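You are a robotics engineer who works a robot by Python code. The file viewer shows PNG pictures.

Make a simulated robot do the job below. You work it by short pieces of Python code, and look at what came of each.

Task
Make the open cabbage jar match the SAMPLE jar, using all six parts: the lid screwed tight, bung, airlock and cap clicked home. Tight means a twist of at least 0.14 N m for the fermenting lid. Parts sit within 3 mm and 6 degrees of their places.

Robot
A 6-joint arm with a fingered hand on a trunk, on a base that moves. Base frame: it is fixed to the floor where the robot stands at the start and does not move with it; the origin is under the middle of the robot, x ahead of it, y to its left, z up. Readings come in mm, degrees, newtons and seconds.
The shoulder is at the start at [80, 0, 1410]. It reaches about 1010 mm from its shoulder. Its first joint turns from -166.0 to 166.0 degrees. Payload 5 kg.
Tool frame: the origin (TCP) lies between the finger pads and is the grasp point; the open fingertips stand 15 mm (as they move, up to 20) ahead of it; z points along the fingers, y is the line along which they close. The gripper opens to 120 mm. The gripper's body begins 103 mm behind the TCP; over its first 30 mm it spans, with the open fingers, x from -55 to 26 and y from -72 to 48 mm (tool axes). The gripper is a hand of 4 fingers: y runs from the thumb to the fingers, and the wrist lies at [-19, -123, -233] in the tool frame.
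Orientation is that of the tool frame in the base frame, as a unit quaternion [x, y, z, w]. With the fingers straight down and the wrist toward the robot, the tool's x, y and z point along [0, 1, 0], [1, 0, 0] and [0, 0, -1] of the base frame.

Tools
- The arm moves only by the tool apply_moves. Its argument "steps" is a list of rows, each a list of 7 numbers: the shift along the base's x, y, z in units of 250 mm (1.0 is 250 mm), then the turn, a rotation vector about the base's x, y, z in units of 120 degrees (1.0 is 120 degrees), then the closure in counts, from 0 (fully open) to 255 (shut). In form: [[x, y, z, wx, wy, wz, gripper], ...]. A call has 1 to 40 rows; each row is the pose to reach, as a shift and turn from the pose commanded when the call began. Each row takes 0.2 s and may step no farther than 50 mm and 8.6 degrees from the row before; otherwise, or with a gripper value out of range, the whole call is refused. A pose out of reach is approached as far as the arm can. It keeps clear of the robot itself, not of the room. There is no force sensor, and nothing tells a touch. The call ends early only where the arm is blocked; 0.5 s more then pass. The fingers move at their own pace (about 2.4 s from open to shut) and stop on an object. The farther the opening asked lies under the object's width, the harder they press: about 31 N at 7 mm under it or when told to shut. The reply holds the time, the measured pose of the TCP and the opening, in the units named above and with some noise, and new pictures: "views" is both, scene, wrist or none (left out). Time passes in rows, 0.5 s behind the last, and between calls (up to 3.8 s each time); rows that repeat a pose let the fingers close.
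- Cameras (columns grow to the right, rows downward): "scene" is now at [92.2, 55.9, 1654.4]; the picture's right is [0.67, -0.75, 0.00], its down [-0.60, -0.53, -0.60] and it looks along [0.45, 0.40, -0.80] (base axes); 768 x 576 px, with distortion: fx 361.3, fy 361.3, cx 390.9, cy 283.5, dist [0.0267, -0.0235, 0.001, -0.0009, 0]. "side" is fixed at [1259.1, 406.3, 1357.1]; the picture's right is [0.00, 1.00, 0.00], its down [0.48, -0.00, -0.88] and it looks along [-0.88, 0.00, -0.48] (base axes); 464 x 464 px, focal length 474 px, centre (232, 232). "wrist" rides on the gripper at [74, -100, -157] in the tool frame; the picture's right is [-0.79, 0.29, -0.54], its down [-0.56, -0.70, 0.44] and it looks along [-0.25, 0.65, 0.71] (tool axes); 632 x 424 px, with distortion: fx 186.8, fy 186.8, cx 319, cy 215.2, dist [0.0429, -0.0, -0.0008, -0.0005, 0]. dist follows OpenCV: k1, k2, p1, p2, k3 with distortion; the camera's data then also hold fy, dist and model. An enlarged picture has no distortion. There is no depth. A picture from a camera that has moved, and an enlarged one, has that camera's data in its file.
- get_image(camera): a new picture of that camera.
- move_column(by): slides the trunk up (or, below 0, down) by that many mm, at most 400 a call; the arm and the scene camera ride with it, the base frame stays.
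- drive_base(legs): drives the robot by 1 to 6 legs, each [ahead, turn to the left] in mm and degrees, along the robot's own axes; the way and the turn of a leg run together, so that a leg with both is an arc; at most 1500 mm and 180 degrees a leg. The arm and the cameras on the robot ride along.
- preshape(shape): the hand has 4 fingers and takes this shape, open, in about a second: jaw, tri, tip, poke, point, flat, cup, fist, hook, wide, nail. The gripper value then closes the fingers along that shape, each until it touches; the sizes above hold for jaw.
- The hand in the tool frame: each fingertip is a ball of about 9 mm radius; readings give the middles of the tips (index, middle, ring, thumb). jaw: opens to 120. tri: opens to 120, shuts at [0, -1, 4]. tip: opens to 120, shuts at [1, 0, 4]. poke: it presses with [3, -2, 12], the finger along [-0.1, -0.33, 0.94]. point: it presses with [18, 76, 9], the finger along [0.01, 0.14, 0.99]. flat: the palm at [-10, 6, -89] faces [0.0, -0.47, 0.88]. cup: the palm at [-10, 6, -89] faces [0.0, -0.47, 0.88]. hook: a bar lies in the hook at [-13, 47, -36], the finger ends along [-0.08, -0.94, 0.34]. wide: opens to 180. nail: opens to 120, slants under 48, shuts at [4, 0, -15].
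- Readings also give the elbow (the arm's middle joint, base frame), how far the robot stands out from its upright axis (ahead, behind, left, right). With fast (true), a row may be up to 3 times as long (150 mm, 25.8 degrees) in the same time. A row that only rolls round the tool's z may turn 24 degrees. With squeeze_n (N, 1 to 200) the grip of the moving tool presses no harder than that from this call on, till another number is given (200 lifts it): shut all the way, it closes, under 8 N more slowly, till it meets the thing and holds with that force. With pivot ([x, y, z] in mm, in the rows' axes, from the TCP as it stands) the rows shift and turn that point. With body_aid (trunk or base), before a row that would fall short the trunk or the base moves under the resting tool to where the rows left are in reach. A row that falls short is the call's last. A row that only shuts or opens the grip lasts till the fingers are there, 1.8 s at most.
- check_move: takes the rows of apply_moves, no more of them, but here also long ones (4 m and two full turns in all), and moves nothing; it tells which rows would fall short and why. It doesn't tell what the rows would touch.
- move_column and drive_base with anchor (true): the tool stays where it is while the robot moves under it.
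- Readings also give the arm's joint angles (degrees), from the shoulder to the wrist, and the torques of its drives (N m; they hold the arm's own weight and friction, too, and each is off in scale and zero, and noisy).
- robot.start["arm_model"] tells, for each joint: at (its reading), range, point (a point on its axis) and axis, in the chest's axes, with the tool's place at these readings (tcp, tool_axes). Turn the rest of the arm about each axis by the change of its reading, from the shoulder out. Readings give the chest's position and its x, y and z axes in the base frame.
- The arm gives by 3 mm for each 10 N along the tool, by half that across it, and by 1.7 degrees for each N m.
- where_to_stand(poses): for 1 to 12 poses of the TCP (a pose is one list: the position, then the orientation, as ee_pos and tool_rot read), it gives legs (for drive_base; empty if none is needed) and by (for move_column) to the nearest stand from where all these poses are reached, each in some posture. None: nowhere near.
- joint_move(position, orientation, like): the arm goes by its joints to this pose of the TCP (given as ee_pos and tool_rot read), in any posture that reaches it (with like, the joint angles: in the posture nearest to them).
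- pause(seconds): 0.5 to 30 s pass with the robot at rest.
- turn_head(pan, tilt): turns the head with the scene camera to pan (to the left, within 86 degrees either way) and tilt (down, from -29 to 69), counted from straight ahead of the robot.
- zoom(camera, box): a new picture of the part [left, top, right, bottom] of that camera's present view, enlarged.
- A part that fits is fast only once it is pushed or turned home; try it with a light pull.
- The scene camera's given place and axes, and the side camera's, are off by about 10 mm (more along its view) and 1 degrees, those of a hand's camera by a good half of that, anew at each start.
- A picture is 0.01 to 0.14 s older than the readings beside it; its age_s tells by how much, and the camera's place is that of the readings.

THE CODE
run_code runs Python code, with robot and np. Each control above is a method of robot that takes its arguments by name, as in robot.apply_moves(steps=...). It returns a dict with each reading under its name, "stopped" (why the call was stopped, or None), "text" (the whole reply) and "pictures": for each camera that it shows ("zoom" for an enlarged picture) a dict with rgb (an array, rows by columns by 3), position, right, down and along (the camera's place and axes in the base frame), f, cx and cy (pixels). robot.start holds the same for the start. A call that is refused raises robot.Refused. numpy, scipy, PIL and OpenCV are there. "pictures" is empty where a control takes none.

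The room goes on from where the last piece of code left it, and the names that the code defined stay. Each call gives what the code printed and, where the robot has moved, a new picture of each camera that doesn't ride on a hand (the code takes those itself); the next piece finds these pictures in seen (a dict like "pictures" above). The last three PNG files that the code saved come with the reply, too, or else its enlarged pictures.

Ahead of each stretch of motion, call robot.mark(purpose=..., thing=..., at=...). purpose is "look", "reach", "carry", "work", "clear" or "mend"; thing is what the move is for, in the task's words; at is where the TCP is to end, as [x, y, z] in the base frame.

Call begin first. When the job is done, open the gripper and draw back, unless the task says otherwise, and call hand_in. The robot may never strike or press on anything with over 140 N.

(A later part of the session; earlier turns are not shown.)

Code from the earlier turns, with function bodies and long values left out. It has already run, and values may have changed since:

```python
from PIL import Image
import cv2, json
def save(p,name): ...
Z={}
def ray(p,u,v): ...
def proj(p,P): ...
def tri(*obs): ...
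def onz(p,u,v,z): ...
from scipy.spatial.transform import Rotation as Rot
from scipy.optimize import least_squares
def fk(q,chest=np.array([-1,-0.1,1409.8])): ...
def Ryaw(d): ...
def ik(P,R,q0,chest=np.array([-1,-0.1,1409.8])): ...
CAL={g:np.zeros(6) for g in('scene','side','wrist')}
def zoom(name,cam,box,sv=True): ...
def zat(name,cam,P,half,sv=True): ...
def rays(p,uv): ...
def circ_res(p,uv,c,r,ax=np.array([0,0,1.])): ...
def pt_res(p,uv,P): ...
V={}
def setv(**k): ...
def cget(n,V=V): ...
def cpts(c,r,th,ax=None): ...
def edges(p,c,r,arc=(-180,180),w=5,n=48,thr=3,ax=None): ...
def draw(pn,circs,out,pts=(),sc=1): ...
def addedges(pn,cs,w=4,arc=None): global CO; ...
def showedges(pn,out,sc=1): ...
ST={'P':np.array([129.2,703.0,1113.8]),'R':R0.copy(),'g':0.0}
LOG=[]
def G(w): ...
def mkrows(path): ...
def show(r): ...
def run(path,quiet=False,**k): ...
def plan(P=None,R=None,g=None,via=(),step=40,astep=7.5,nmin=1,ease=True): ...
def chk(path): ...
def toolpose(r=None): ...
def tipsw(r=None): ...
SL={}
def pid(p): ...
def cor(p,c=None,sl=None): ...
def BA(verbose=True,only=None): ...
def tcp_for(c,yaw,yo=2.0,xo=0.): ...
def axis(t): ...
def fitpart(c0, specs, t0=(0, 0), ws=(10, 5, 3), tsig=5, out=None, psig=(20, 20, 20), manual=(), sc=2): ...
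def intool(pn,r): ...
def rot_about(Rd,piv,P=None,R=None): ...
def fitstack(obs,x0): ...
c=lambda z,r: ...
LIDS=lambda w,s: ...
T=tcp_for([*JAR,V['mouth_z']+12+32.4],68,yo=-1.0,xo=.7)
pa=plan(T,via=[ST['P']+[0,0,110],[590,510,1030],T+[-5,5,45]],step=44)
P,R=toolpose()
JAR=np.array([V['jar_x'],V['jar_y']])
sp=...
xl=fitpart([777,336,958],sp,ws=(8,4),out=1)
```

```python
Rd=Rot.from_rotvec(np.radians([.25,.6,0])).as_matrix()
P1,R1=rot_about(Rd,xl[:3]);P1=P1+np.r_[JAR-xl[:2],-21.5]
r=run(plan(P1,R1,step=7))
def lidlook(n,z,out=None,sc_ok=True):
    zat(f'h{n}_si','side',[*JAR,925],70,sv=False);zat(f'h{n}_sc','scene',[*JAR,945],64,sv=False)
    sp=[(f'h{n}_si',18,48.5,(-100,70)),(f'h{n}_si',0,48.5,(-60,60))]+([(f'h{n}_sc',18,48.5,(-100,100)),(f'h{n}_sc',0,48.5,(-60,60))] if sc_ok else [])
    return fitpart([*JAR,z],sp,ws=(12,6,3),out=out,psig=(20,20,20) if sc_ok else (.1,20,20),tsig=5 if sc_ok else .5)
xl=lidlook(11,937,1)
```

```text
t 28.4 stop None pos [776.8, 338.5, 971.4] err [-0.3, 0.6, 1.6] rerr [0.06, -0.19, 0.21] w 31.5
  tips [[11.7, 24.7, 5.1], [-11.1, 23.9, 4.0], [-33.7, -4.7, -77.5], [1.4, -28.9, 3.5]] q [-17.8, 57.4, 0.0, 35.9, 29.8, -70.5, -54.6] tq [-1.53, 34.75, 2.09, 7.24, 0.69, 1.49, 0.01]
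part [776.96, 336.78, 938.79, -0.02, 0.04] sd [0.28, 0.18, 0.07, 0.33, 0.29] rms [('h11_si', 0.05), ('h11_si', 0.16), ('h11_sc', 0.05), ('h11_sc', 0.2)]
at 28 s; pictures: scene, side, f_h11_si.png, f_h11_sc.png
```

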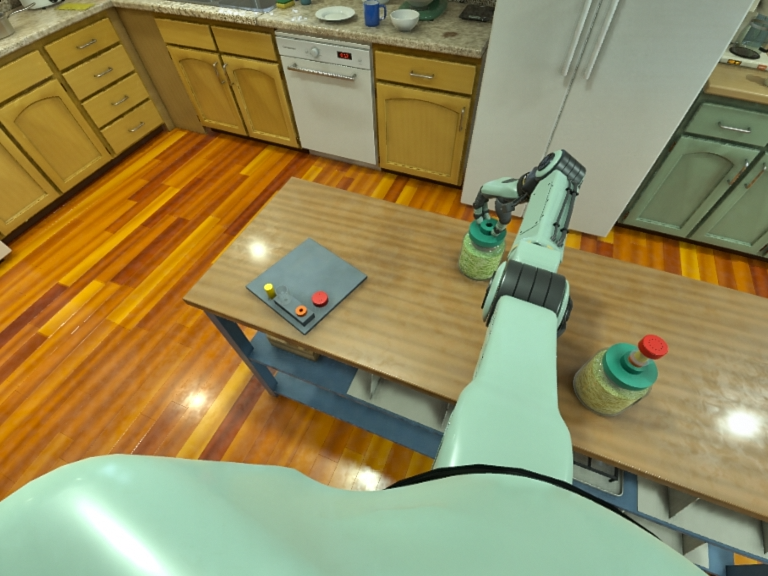

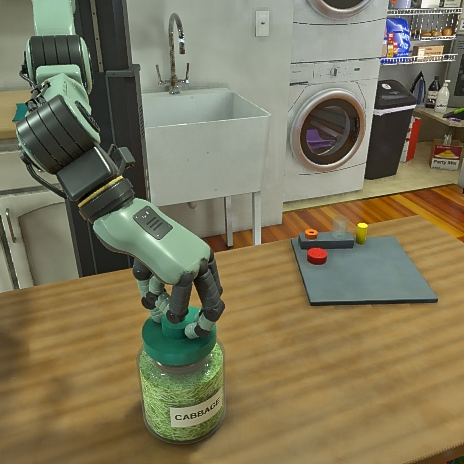

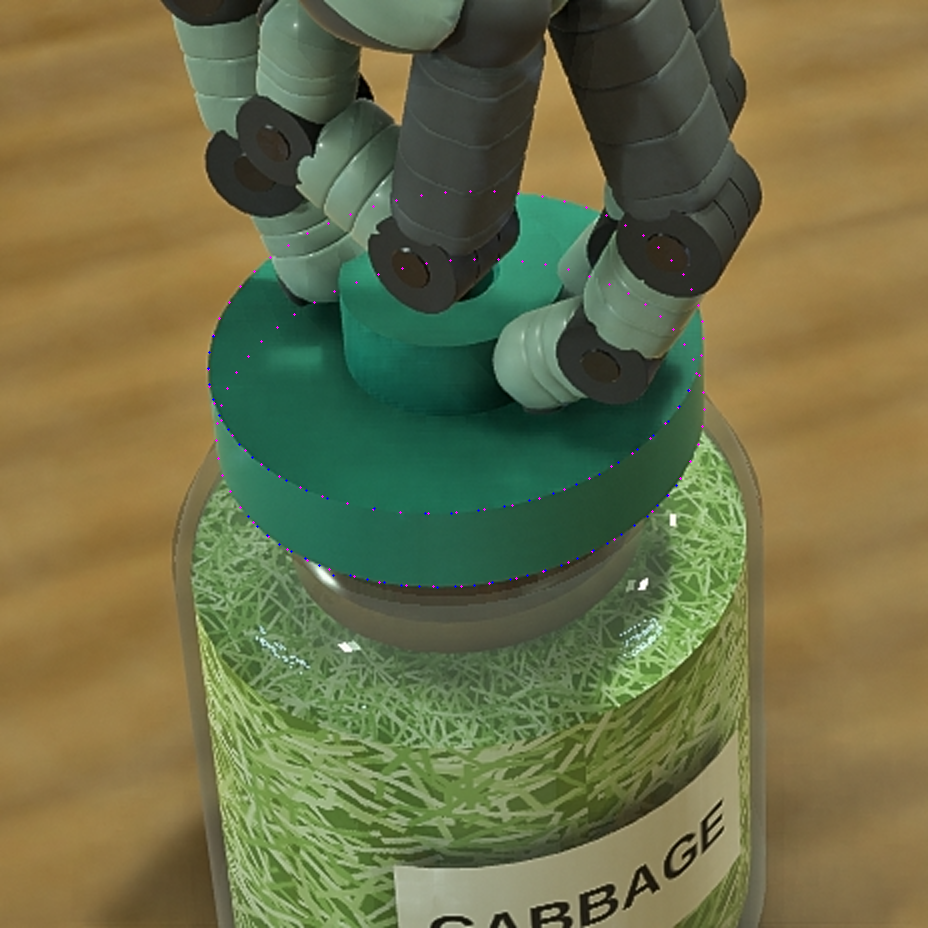

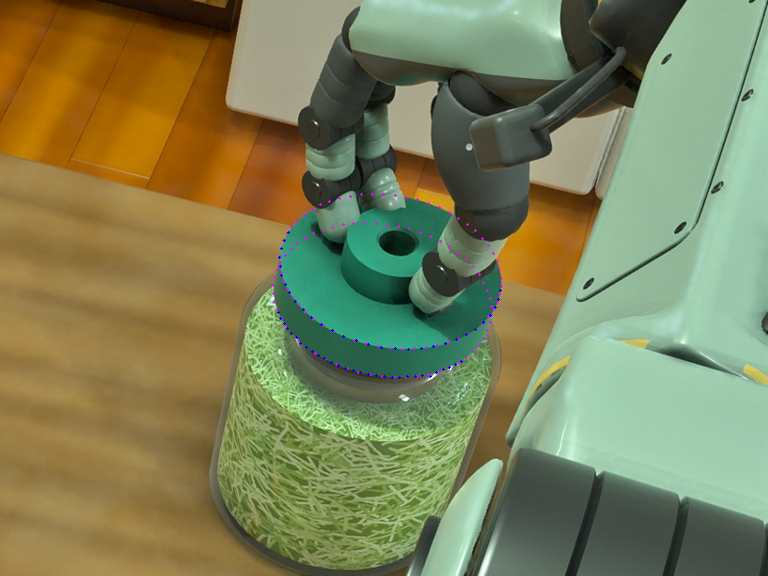

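```python
def label(n):
    z=zat(f'lab{n}','side',[JAR[0]+50,JAR[1]+10,860],45,sv=False);p=cor(z)
    th=np.radians(np.arange(-60,100,.1));zs=np.arange(835,885,.5)
    W=np.stack([JAR[0]+60.3*np.cos(th)[None]+0*zs[:,None],JAR[1]+60.3*np.sin(th)[None]+0*zs[:,None],zs[:,None]+0*th[None]],-1)
    uv=proj(p,W.reshape(-1,3)).reshape(len(zs),len(th),2).astype(np.float32)
    return cv2.remap(z['rgb'],uv[...,0],uv[...,1],cv2.INTER_LINEAR)[::-1]
LAB={0:label(0)}
def jarturn(n):
    LAB[n]=label(n);a=cv2.cvtColor(LAB[0],cv2.COLOR_RGB2GRAY);b=cv2.cvtColor(LAB[n],cv2.COLOR_RGB2GRAY)
    t=a[10:90,520:1000];m=cv2.matchTemplate(b[6:94],t,cv2.TM_CCOEFF_NORMED);_,mx,_,loc=cv2.minMaxLoc(m);print('jar turned (ccw +)',(loc[0]-520)/10,'match',round(mx,2));return (loc[0]-520)/10
def twist(deg,dz,ax,step=8.,g=None):
    n=int(np.ceil(abs(deg)/step))+1;v=np.ones(n);v[0]=v[-1]=.5;s=np.cumsum(v)/v.sum();out=[]
    for a in s:
        P,R=rot_about(Rot.from_euler('z',deg*a,degrees=True).as_matrix(),np.r_[ax,0]);out.append((P+[0,0,dz*a],R,ST['g'] if g is None else g))
    return out
AX=np.array([776.9,336.9])
pa=twist(-104,-1.5,AX);chk(pa)
robot.mark(purpose='work',thing='fermenting lid',at=pa[-1][0].tolist())
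r=run(pa)
jarturn(1);xl=lidlook(12,937,1)
Image.fromarray(np.vstack([LAB[0],LAB[1]])).save('lab.png')
```

```text
every row is in reach
fingertips at the last pose, as now bent (base frame): [[805.0, 332.0, 963.0], [791.0, 313.0, 964.0], [754.0, 311.0, 1046.0], [755.0, 354.0, 965.0]]
t 31.7 stop None pos [777.8, 336.1, 970.7] err [0.0, -0.4, 2.4] rerr [0.15, 0.08, 0.26] w 31.5
  tips [[12.2, 23.6, 4.7], [-11.1, 23.9, 4.0], [-33.7, -4.7, -77.5], [0.3, -28.6, 2.8]] q [-33.6, 57.1, 0.0, 36.3, -34.5, -80.3, 71.6] tq [-0.5, 34.75, 2.29, 6.92, -1.65, 1.29, 0.24]
jar turned (ccw +) 0.0 match 1.0
part [777.04, 336.94, 937.6, -0.05, -0.16] sd [0.33, 0.23, 0.08, 0.36, 0.35] rms [('h12_si', 0.19), ('h12_si', 0.2), ('h12_sc', 0.29), ('h12_sc', 0.34)]
at 32 s; pictures: scene, side, f_h12_si.png, f_h12_sc.png, lab.png
```

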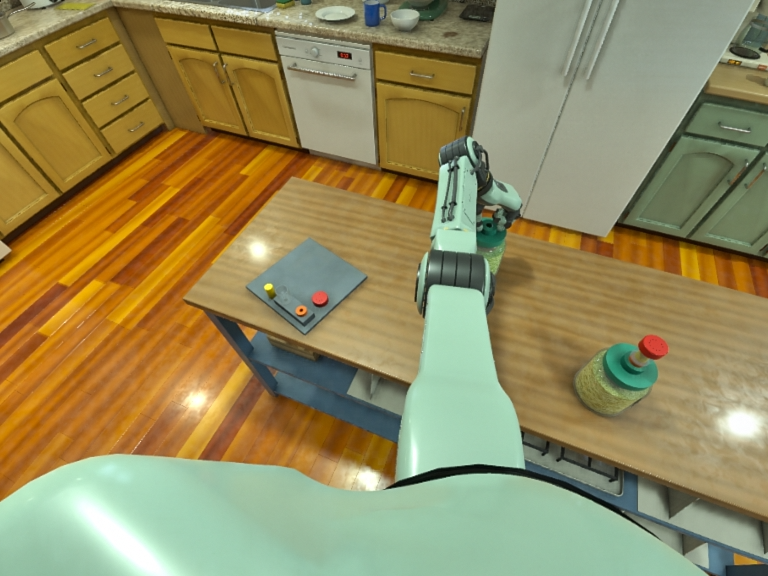

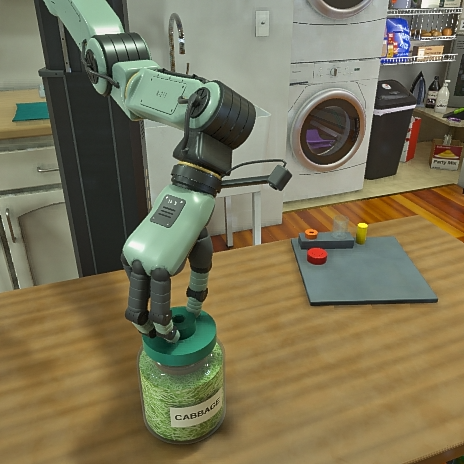

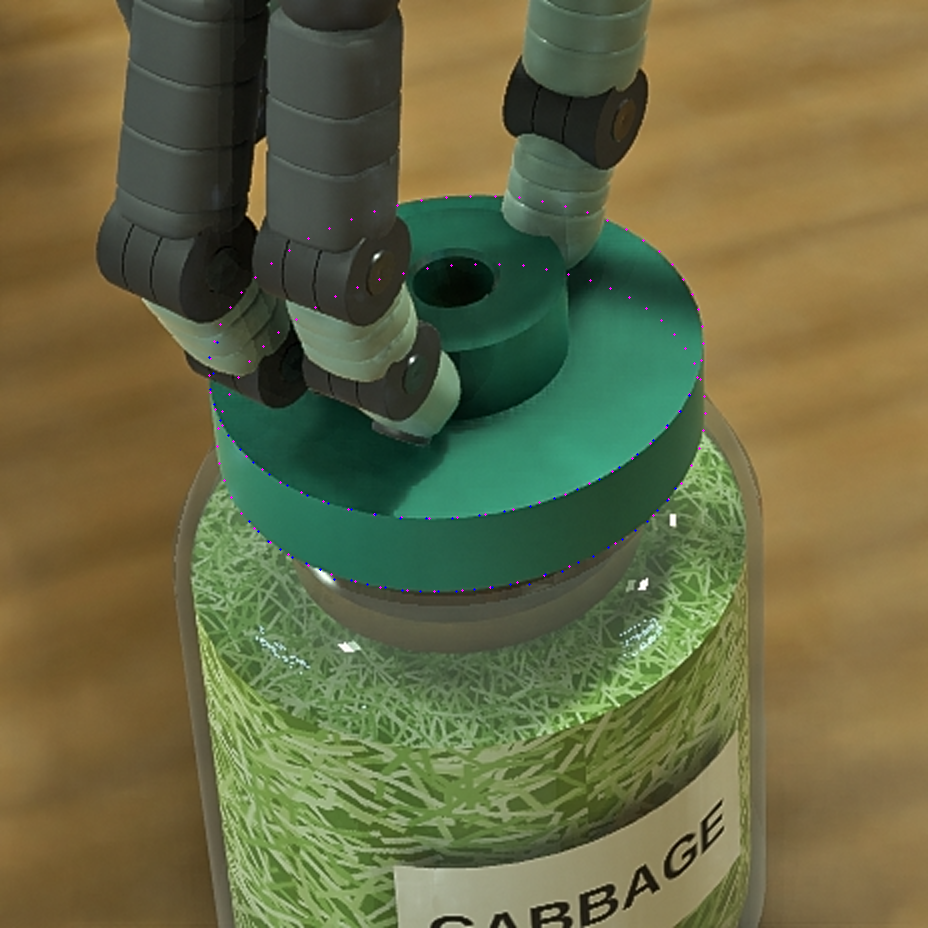

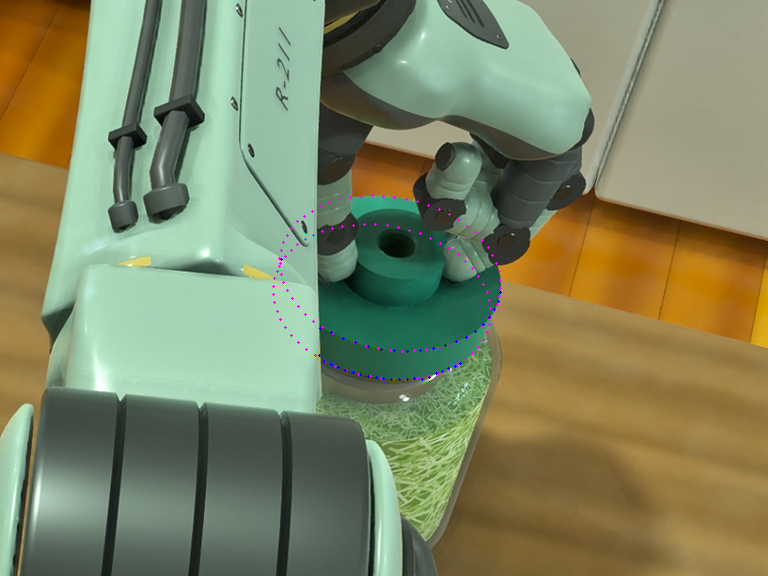

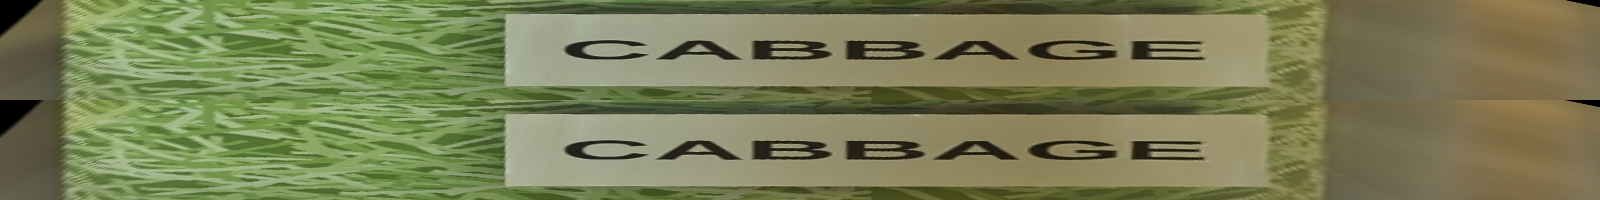

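```python
def stackfit(specs,x0,ws=(8,4,3),out=None):
    v=dict(x0);names=list(v);g=lambda v,a:v[a] if isinstance(a,str) else a
    for w in ws:
        E=[(pn,z,r,edges(cor(Z[pn]),np.array([v['x'],v['y'],g(v,z)]),g(v,r),arc=arc,w=w,n=30)) for pn,z,r,arc in specs];E=[e for e in E if len(e[3])>2]
        Pp={e[0]:cor(Z[e[0]]) for e in E}
        def f(x):
            u=dict(zip(names,x));return np.concatenate([circ_res(Pp[pn],uv,np.array([u['x'],u['y'],g(u,z)]),g(u,r)) for pn,z,r,uv in E]+[(x-np.array(list(x0.values())))/300])
        s=least_squares(f,[v[n] for n in names],loss='soft_l1',f_scale=.2);v=dict(zip(names,map(float,s.x)))
    print({k:round(a,2) for k,a in v.items()},np.round(np.sqrt(np.mean(s.fun**2)),2))
    if out:
        for pn in Pp: draw(pn,[(np.array([v['x'],v['y'],g(v,z)]),g(v,r)) for q,z,r,_ in E if q==pn],'s_'+pn+'.png',np.concatenate([e[3] for e in E if e[0]==pn]),sc=1 if Z[pn]['grp']=='scene' else 2)
    return v
a=stackfit([('jar_sc',V['cab_z'],V['cab_r'],(-180,180)),('jar_sc','cb',V['cab_r'],(-60,60))],dict(x=JAR[0],y=JAR[1],cb=812),ws=(15,8,4),out=1)
sv=stackfit([('z2','ct',V['cab_r'],(-100,100)),('z2',a['cb'],V['cab_r'],(-60,60)),('z2','lidt',48.5,(-130,100)),('z2','lidb',48.5,(-60,60)),('z2','boss',22,(-90,50)),('z2','capb',21.3,(-60,60)),('z2','capt',21.3,(100,260))],dict(x=647.5,y=-90.5,ct=906,lidt=951.9,lidb=934,boss=968.6,capb=1020,capt=1037),out=1)
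```

```text
{'x': 777.26, 'y': 336.82, 'cb': 810.52} 0.34
{'x': 649.12, 'y': -91.25, 'ct': 905.07, 'lidt': 950.62, 'lidb': 932.66, 'boss': 967.64, 'capb': 1019.13, 'capt': 1036.56} 0.14
at 32 s; pictures: s_jar_sc.png, s_z2.png
```

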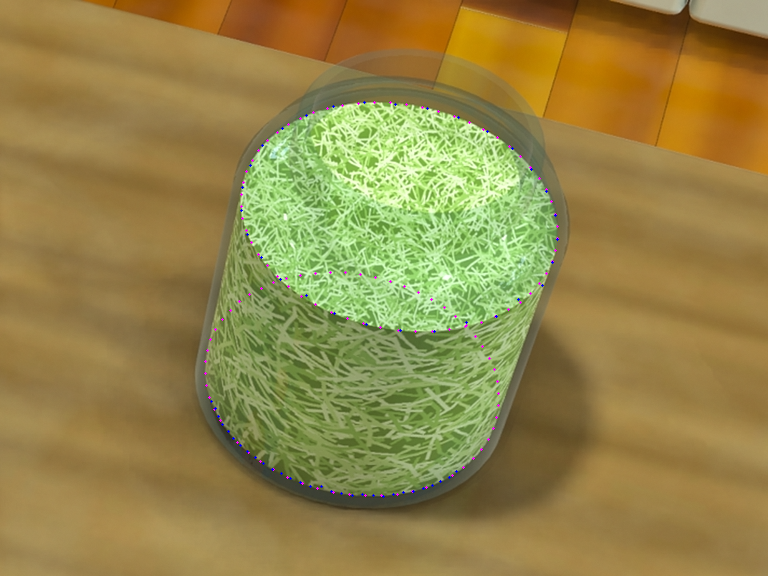

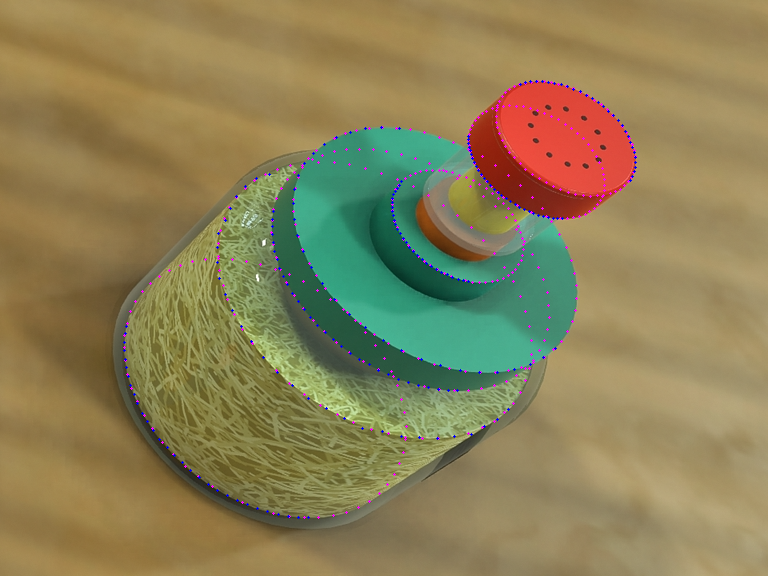

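```python
def restroke(lidb,y0,y1=73,deg=-112,press=2.5,sq=28):
    zt=lidb+33.3   # commanded TCP height with the fingertips just above the lid's top
    Pc=np.r_[AX,zt];op=G(56)
    pa=[(Pc+[0,0,.5],Ryaw(y0),255),(Pc+[0,0,.5],Ryaw(y0),op),(Pc+[0,0,2.],Ryaw(y0+4),op)]
    v=np.array([.55,1,1,1,1,1,.55]);s=np.cumsum(v)/v.sum()
    pa+=[(Pc+[0,0,2.],Ryaw(y0+4+(y1-4-y0-4)*a),op) for a in s]
    pa+=[(Pc,Ryaw(y1),G(50)),(Pc,Ryaw(y1),255)]
    n=int(np.ceil(abs(deg)/8.4))+1;v=np.ones(n);v[0]=v[-1]=.5;s=np.cumsum(v)/v.sum()
    pa+=[(Pc+[0,0,-press*min(1,(i+1)/2)+deg*a/90],Ryaw(y1+deg*a),255) for i,a in enumerate(s)]
    return pa
pa=restroke(937.6,-36);chk(pa)
robot.mark(purpose='work',thing='fermenting lid',at=pa[-1][0].tolist())
r=run(pa)
jarturn(2);xl=lidlook(13,936.4,1)
```

```text
every row is in reach
fingertips at the last pose, as now bent (base frame): [[804.0, 331.0, 963.0], [789.0, 313.0, 963.0], [752.0, 314.0, 1045.0], [755.0, 355.0, 964.0]]
t 39.4 stop None pos [776.0, 336.6, 968.9] err [-0.9, -0.3, 1.7] rerr [0.25, -0.26, -0.07] w 33.7
  tips [[12.2, 24.3, 4.5], [-12.1, 24.9, 4.0], [-32.4, -4.5, -77.0], [-0.3, -28.6, 2.8]] q [-34.1, 59.7, 0.0, 30.4, -35.7, -79.9, 76.5] tq [-0.45, 35.52, 2.02, 6.94, -1.82, 1.31, 0.28]
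jar turned (ccw +) 0.0 match 1.0
part [776.97, 336.71, 936.44, -0.01, 0.21] sd [0.34, 0.25, 0.09, 0.37, 0.38] rms [('h13_si', 0.25), ('h13_si', 0.06), ('h13_sc', 0.24), ('h13_sc', 0.62)]
at 39 s; pictures: scene, side, f_h13_si.png, f_h13_sc.png
```

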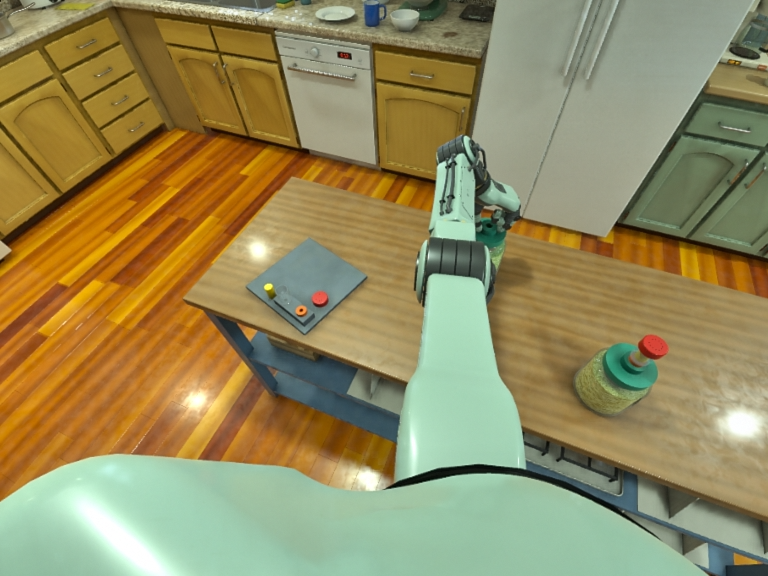

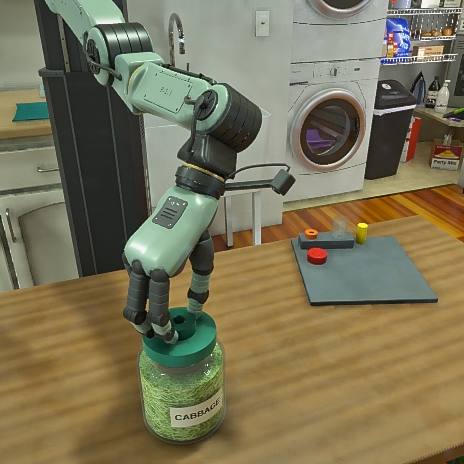

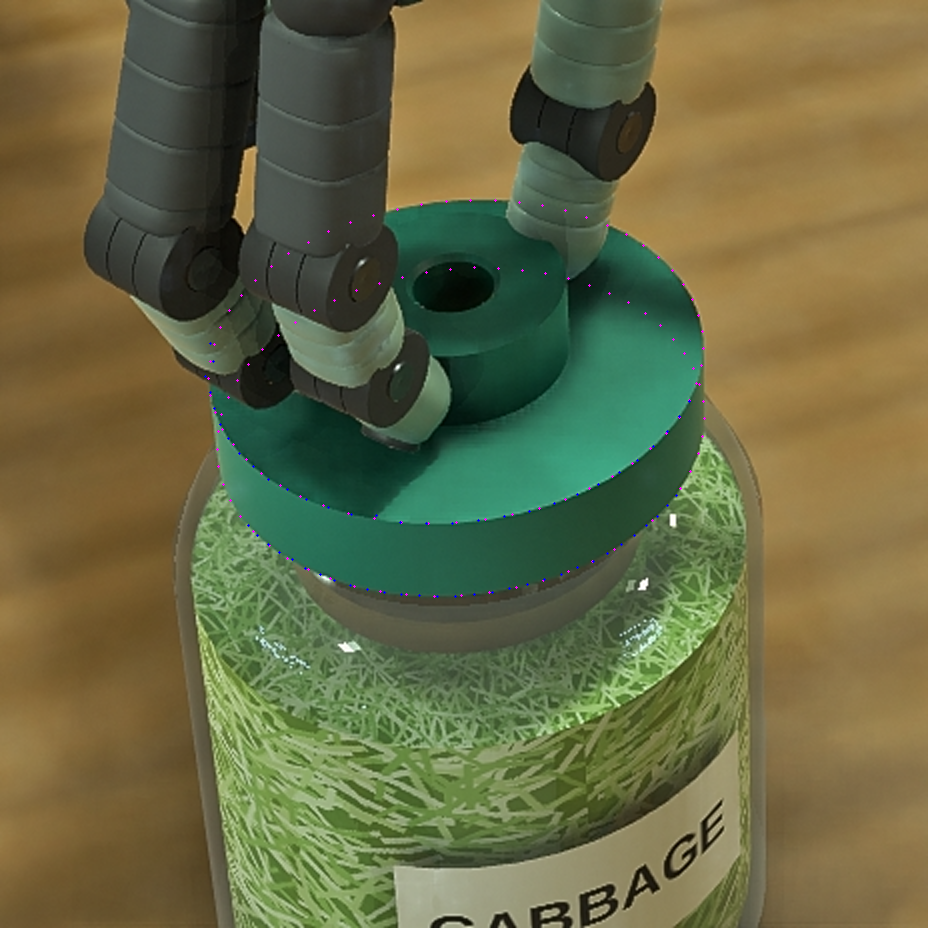

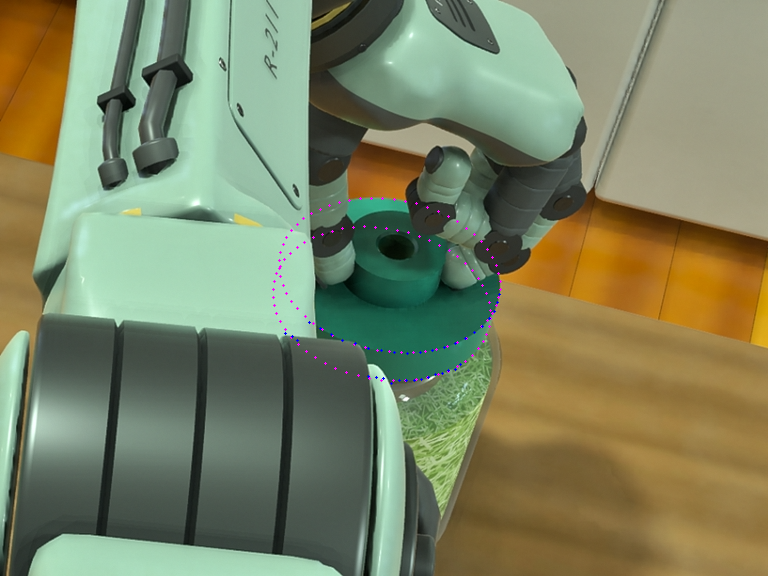

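```python
pa=restroke(936.4,-39)
robot.mark(purpose='work',thing='fermenting lid',at=pa[-1][0].tolist())
r=run(pa)
jarturn(3);xl=lidlook(14,935.2)
```

```text
t 47.5 stop None pos [778.3, 336.7, 967.7] err [1.4, -0.2, 1.7] rerr [0.1, -0.21, -0.07] w 32.4
  tips [[11.4, 24.2, 5.7], [-11.6, 24.4, 4.9], [-33.0, -4.8, -78.3], [0.6, -28.7, 3.4]] q [-34.1, 60.0, 0.0, 29.7, -35.8, -79.6, 76.6] tq [-1.11, 34.08, 2.23, 6.47, -1.47, 0.52, 0.16]
jar turned (ccw +) 0.0 match 1.0
part [776.58, 336.57, 935.05, 0.27, 0.46] sd [0.34, 0.26, 0.1, 0.37, 0.4] rms [('h14_si', 0.28), ('h14_si', 0.22), ('h14_sc', 0.29), ('h14_sc', 0.54)]
at 47 s; pictures: scene, side, 135_zoom.png, 137_zoom.png, 139_zoom.png
```

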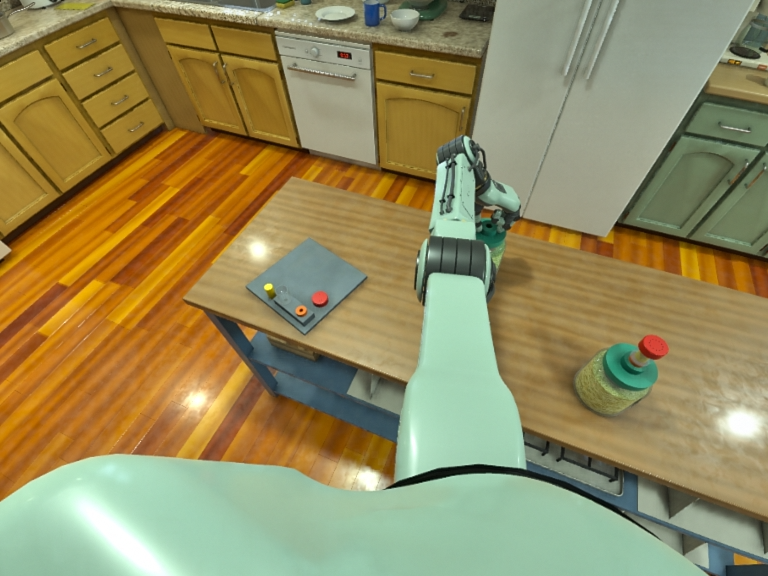

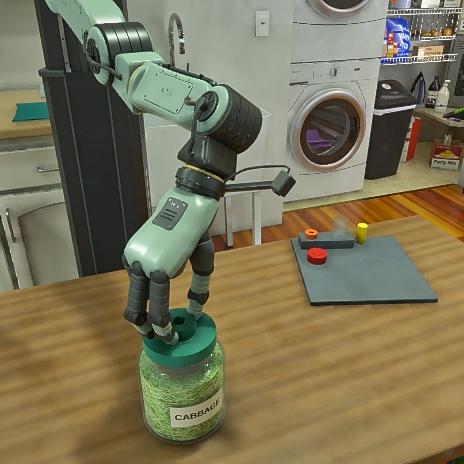

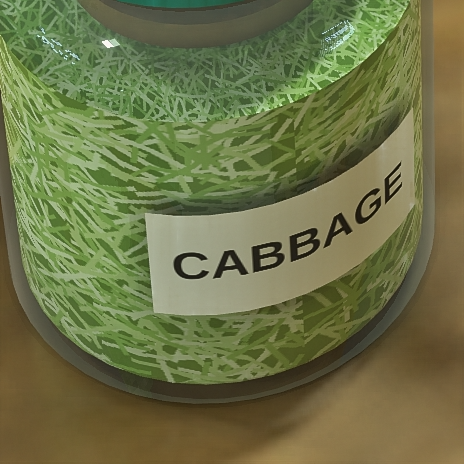

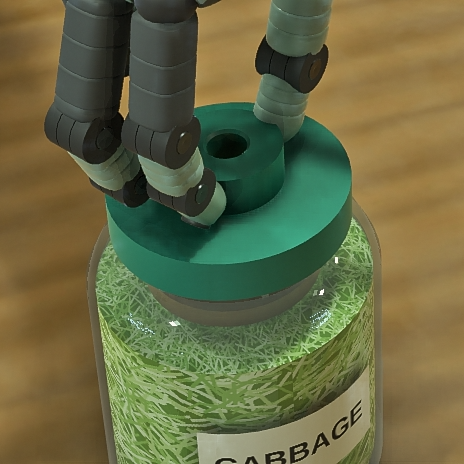

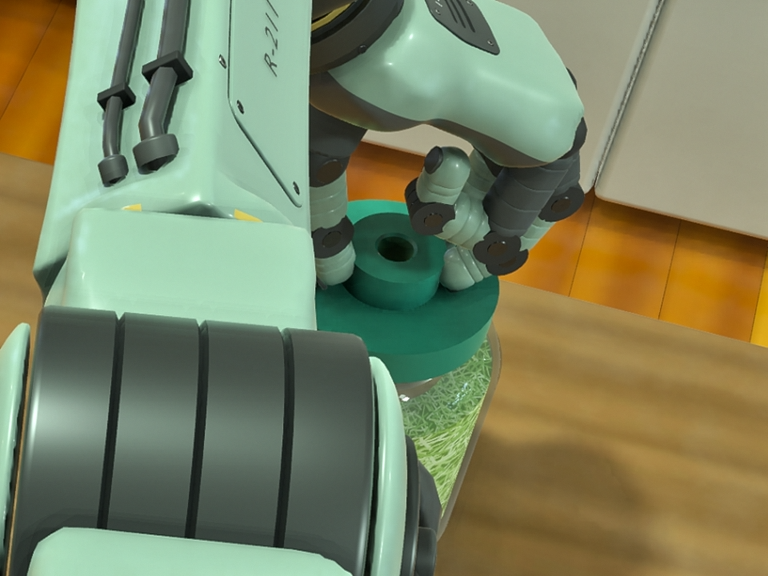

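```python
pa=restroke(935.1,-39,deg=-76,press=5)
robot.mark(purpose='work',thing='fermenting lid',at=pa[-1][0].tolist())
r=run(pa)
jarturn(4);xl=lidlook(15,934.3)
```

```text
t 54.4 stop None pos [776.8, 335.6, 966.5] err [-0.1, -1.3, 3.9] rerr [0.07, -0.41, -0.08] w 32.5
  tips [[11.9, 26.0, 4.6], [-11.6, 24.4, 4.9], [-33.0, -4.8, -78.3], [-1.2, -27.6, 3.1]] q [-29.4, 45.5, 0.0, 58.6, -19.9, -72.3, 33.1] tq [-1.71, 32.14, 2.07, 7.12, -0.67, 1.97, 0.29]
jar turned (ccw +) 0.0 match 1.0
part [776.69, 336.81, 934.42, 0.41, 0.07] sd [0.32, 0.19, 0.1, 0.4, 0.31] rms [('h15_si', 0.08), ('h15_si', 0.19), ('h15_sc', 0.37), ('h15_sc', 0.55)]
at 54 s; pictures: scene, side, 143_zoom.png, 145_zoom.png, 147_zoom.png
```

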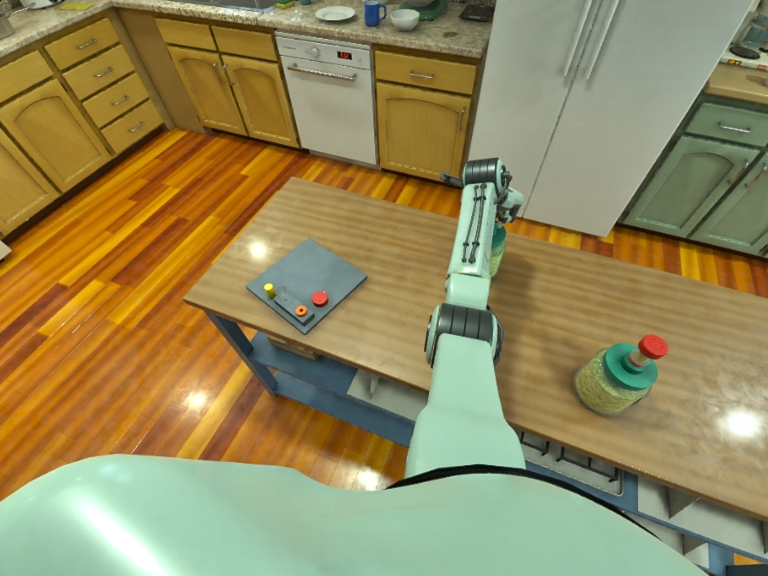

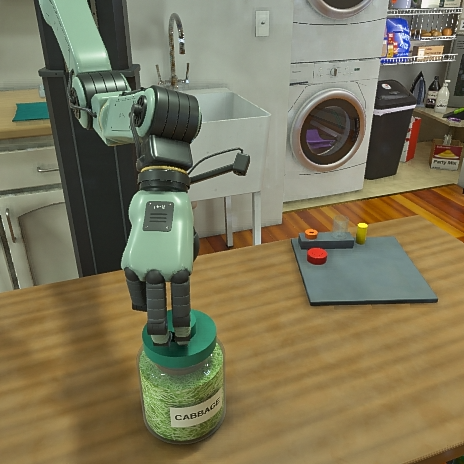

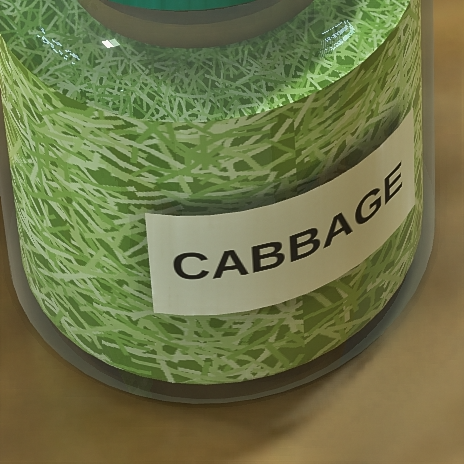

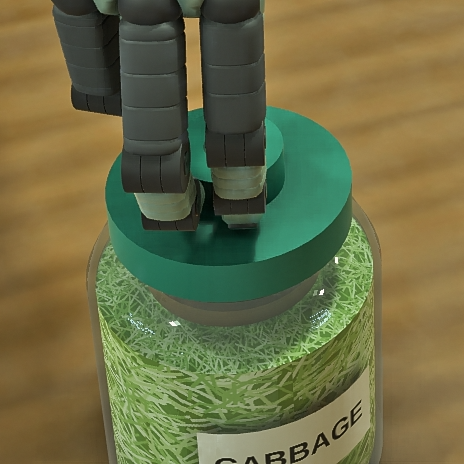

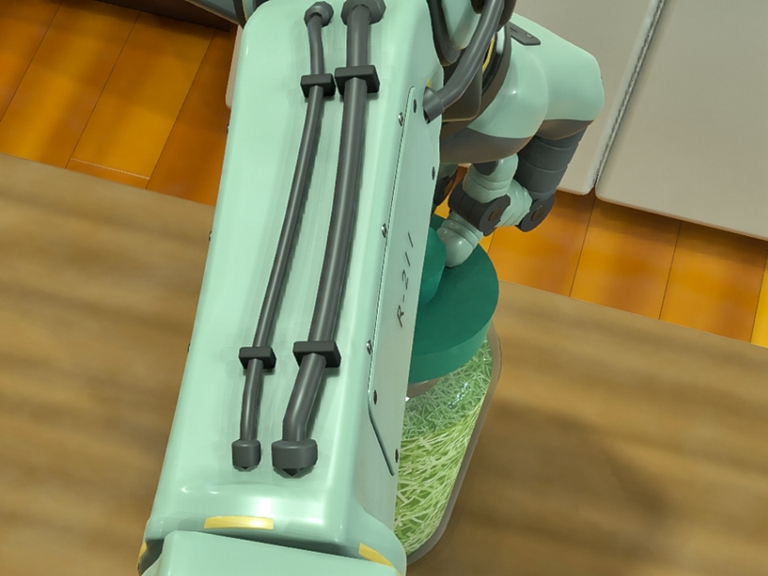

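```python
pa=twist(-36,-.4,AX)
robot.mark(purpose='work',thing='fermenting lid',at=pa[-1][0].tolist())
r=run(pa)
jarturn(5);xl=lidlook(16,933.9)
```

```text
t 56.1 stop None pos [775.4, 334.4, 965.4] err [-1.5, -2.5, 3.2] rerr [0.0, 0.0, -0.07] w 31.8
  tips [[10.7, 26.4, 5.2], [-11.6, 24.4, 4.9], [-33.0, -4.8, -78.3], [-1.2, -27.6, 3.1]] q [-34.0, 60.0, 0.0, 29.3, -35.8, -79.3, 76.7] tq [-1.65, 34.18, 1.86, 6.95, -1.03, 1.85, 0.28]
jar turned (ccw +) 0.0 match 0.99
part [776.54, 336.69, 933.95, 0.5, 0.25] sd [0.31, 0.23, 0.1, 0.37, 0.37] rms [('h16_si', 0.2), ('h16_si', 0.14), ('h16_sc', 0.44), ('h16_sc', 0.42)]
at 56 s; pictures: scene, side, 151_zoom.png, 153_zoom.png, 155_zoom.png
```

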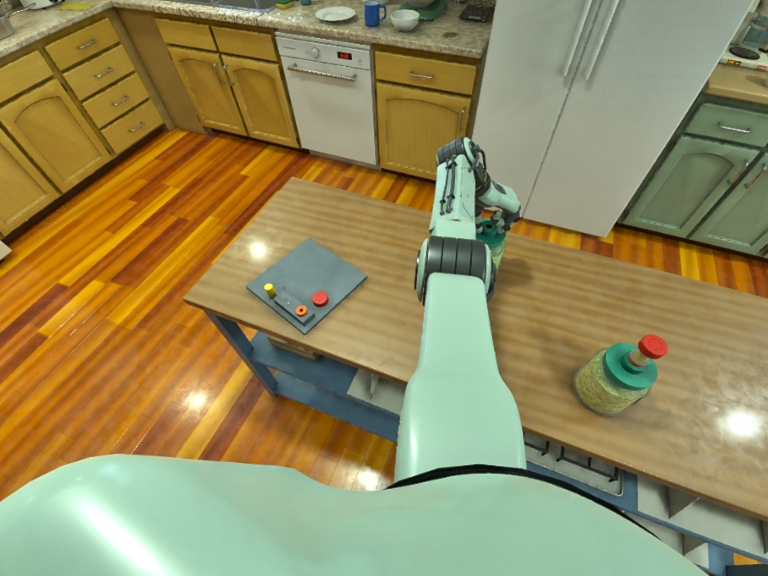

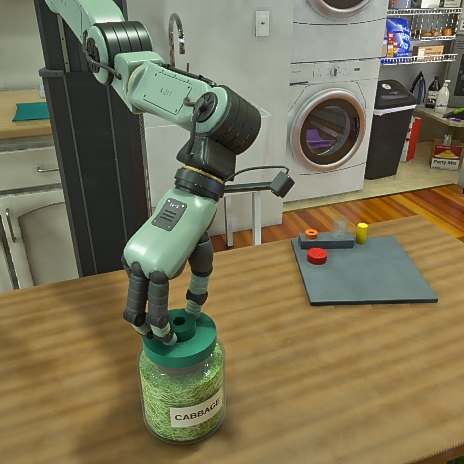

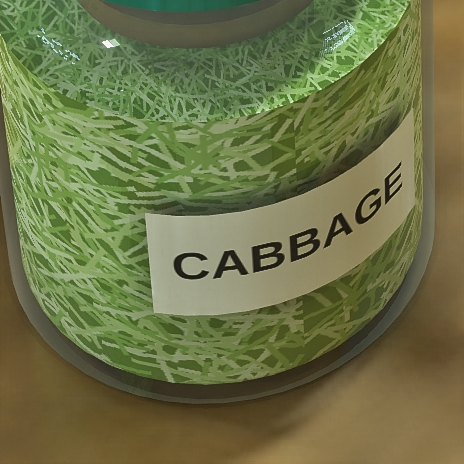

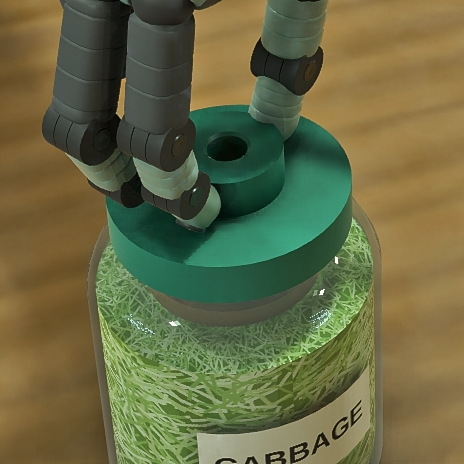

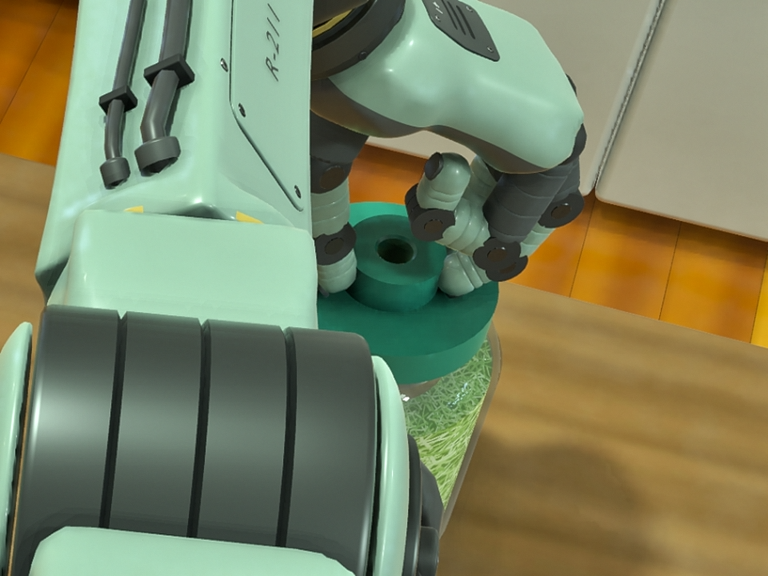

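```python
def lidz(n):
    zat(f'h{n}_si','side',[*JAR,925],50,sv=False)
    return stackfit2(f'h{n}_si')
def stackfit2(pn,z0=933.5):
    p=cor(Z[pn]);z=z0
    for w in(8,4):
        E=[(0,edges(p,np.r_[JAR,z],48.5,arc=(-55,55),w=w)),(18,edges(p,np.r_[JAR,z+18],48.5,arc=(-55,55),w=w))]
        z=least_squares(lambda x:np.concatenate([circ_res(p,e,np.r_[JAR,x[0]+d],48.5) for d,e in E]),[z],loss='soft_l1',f_scale=.1).x[0]
    print('lid bottom z',round(z,2));return z
stackfit2('h16_si');stackfit2('h15_si');stackfit2('h11_si',938.8)
pa=restroke(933.9,-39,deg=-36,press=5)
robot.mark(purpose='work',thing='fermenting lid',at=pa[-1][0].tolist())
r=run(pa)
a=jarturn(6);lidz(17)
```

```text
lid bottom z 933.99
lid bottom z 934.43
lid bottom z 938.89
t 62.6 stop None pos [778.4, 338.2, 965.1] err [1.5, 1.3, 3.3] rerr [0.0, -0.26, -0.23] w 31.8
  tips [[13.3, 22.8, 4.1], [-10.8, 24.3, 3.5], [-33.3, -5.2, -76.9], [-0.4, -29.0, 2.9]] q [-22.1, 46.0, 0.0, 57.6, 9.5, -67.6, -15.5] tq [-1.07, 29.25, 2.48, 6.4, -0.31, 1.17, 0.07]
jar turned (ccw +) 0.0 match 0.99
lid bottom z 933.59
at 63 s; pictures: scene, side, 159_zoom.png, 161_zoom.png
```

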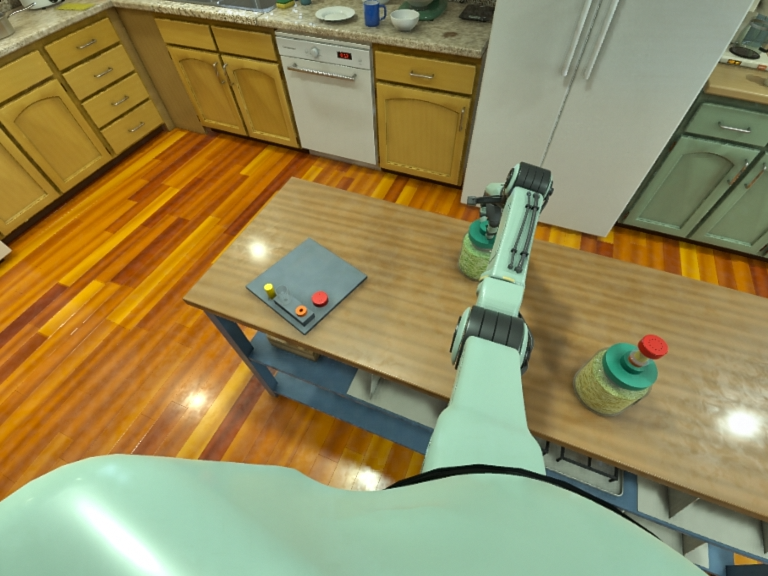

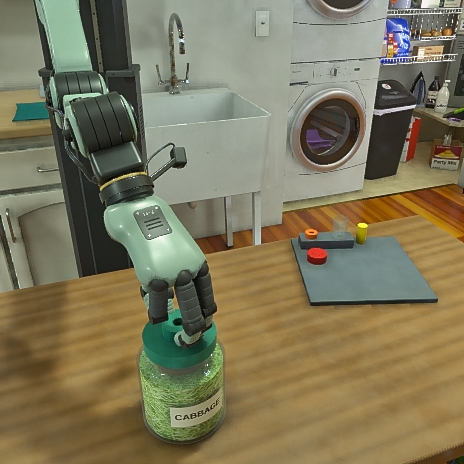

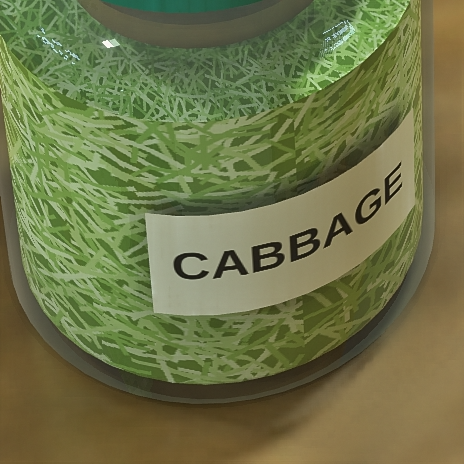

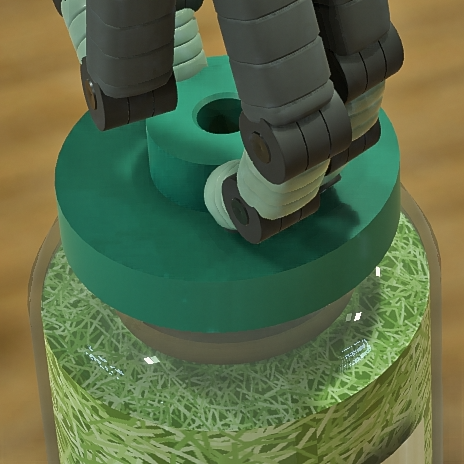

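```python
zl=933.59;robot.mark(purpose='work',thing='fermenting lid',at=ST['P'].tolist())
for i in range(3):
    r=run(twist(-25,-.28,AX,step=8.5))
    a=jarturn(7+i);z=lidz(18+i)
    if abs(a)>1 or zl-z<.12: break
    zl=z
```

```text
t 64.0 stop None pos [778.5, 336.7, 965.3] err [1.6, -0.2, 3.8] rerr [0.19, -0.31, -0.07] w 31.8
  tips [[13.2, 23.7, 5.3], [-10.7, 24.5, 3.0], [-33.3, -5.2, -76.9], [1.2, -29.3, 3.2]] q [-26.6, 44.3, 0.0, 60.9, -9.3, -69.0, 15.1] tq [-1.91, 29.23, 2.16, 6.38, -0.17, 1.14, 0.1]
jar turned (ccw +) 0.0 match 0.99
lid bottom z 933.32
t 65.2 stop None pos [778.1, 337.2, 963.9] err [1.2, 0.3, 2.7] rerr [-0.11, -0.23, 0.09] w 33.3
  tips [[11.9, 22.9, 4.0], [-10.7, 24.5, 3.0], [-33.3, -5.2, -76.9], [0.3, -29.9, 2.2]] q [-31.1, 48.1, 0.0, 53.5, -25.8, -74.5, 44.8] tq [-2.21, 29.79, 2.02, 6.23, -0.48, 1.01, 0.17]
jar turned (ccw +) 0.0 match 0.99
lid bottom z 933.03
t 66.4 stop None pos [778.5, 337.5, 963.7] err [1.6, 0.6, 2.7] rerr [-0.06, -0.41, 0.72] w 32.0
  tips [[11.9, 22.9, 4.0], [-11.6, 25.3, 4.6], [-33.3, -5.2, -76.9], [-2.9, -28.8, 2.8]] q [-34.0, 59.4, 0.0, 30.5, -35.7, -78.8, 75.1] tq [-1.83, 31.42, 2.19, 5.79, -0.84, 0.32, 0.32]
jar turned (ccw +) 0.0 match 0.99
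lid bottom z 932.8
at 66 s; pictures: scene, side, 172_zoom.png, 175_zoom.png, 177_zoom.png
```

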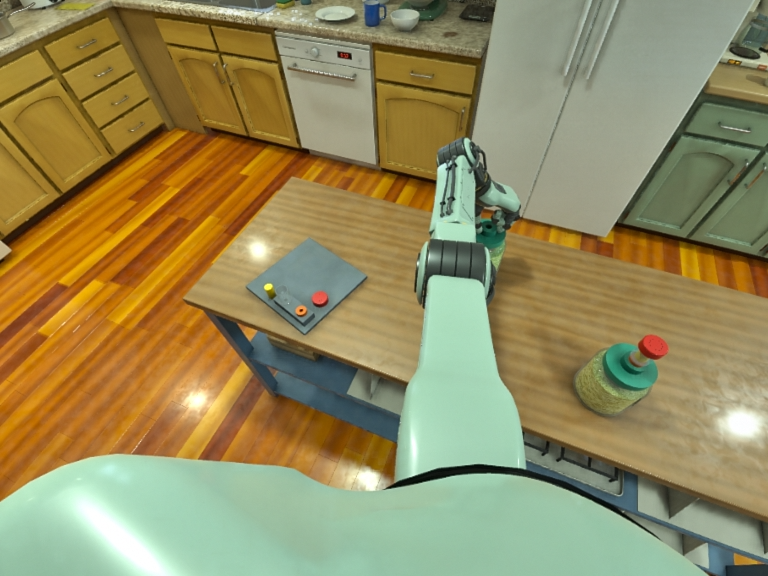

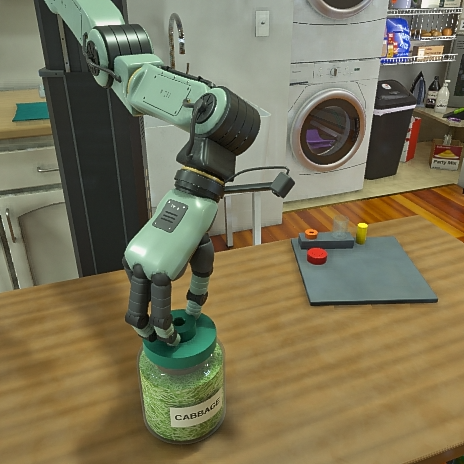

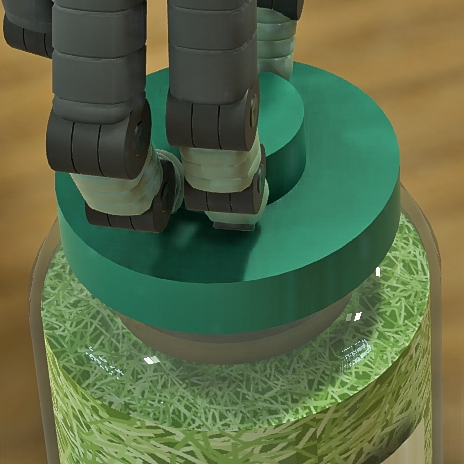

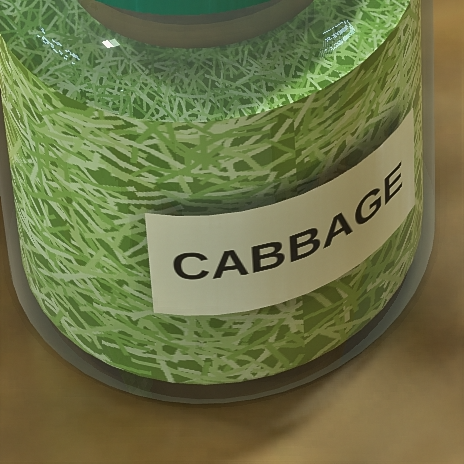

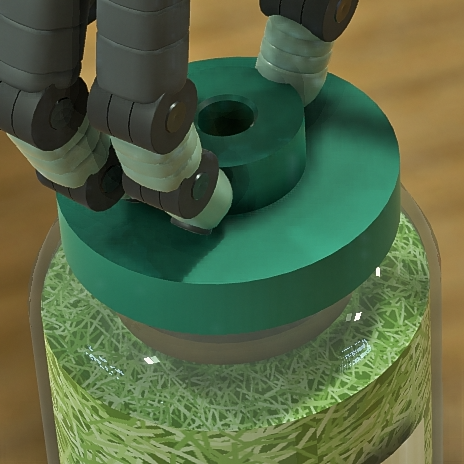

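```python
pa=twist(-4,0,AX,step=2.5);chk(pa)
r=run(pa)
a=jarturn(11);z=lidz(22)
for P_,R_,rr in LOG[-9:]:
    Rm=Rot.from_quat(rr['tool_rot']).as_matrix();print(round(np.degrees(Rot.from_matrix(Rm@R_.T).as_rotvec())[2],2),rr['joint angles'][-1],rr['joint torques'][-3:],[t[0] for t in rr['fingertips']])
```

```text
every row is in reach
fingertips at the last pose, as now bent (base frame): [[802.0, 330.0, 957.0], [789.0, 312.0, 957.0], [752.0, 316.0, 1038.0], [754.0, 354.0, 958.0]]
t 67.4 stop None pos [778.5, 337.2, 963.6] err [1.6, 0.3, 2.6] rerr [0.35, -0.22, 0.67] w 31.6
  tips [[11.5, 22.4, 5.1], [-11.6, 25.3, 4.6], [-33.3, -5.2, -76.9], [-2.6, -30.4, 3.3]] q [-34.1, 63.6, 0.0, 21.6, -36.5, -77.3, 81.5] tq [-0.85, 32.49, 2.2, 5.41, -0.96, 0.68, 0.41]
jar turned (ccw +) 0.0 match 0.99
lid bottom z 932.74
-0.07 76.5 [-1.82, 1.31, 0.28] [12.2, -12.1, -32.4, -0.3]
-0.07 76.6 [-1.47, 0.52, 0.16] [11.4, -11.6, -33.0, 0.6]
-0.08 33.1 [-0.67, 1.97, 0.29] [11.9, -11.6, -33.0, -1.2]
-0.07 76.7 [-1.03, 1.85, 0.28] [10.7, -11.6, -33.0, -1.2]
-0.23 -15.5 [-0.31, 1.17, 0.07] [13.3, -10.8, -33.3, -0.4]
-0.07 15.1 [-0.17, 1.14, 0.1] [13.2, -10.7, -33.3, 1.2]
0.09 44.8 [-0.48, 1.01, 0.17] [11.9, -10.7, -33.3, 0.3]
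0.72 75.1 [-0.84, 0.32, 0.32] [11.9, -11.6, -33.3, -2.9]
0.67 81.5 [-0.96, 0.68, 0.41] [11.5, -11.6, -33.3, -2.6]
at 67 s; pictures: scene, side, 182_zoom.png, 184_zoom.png
```

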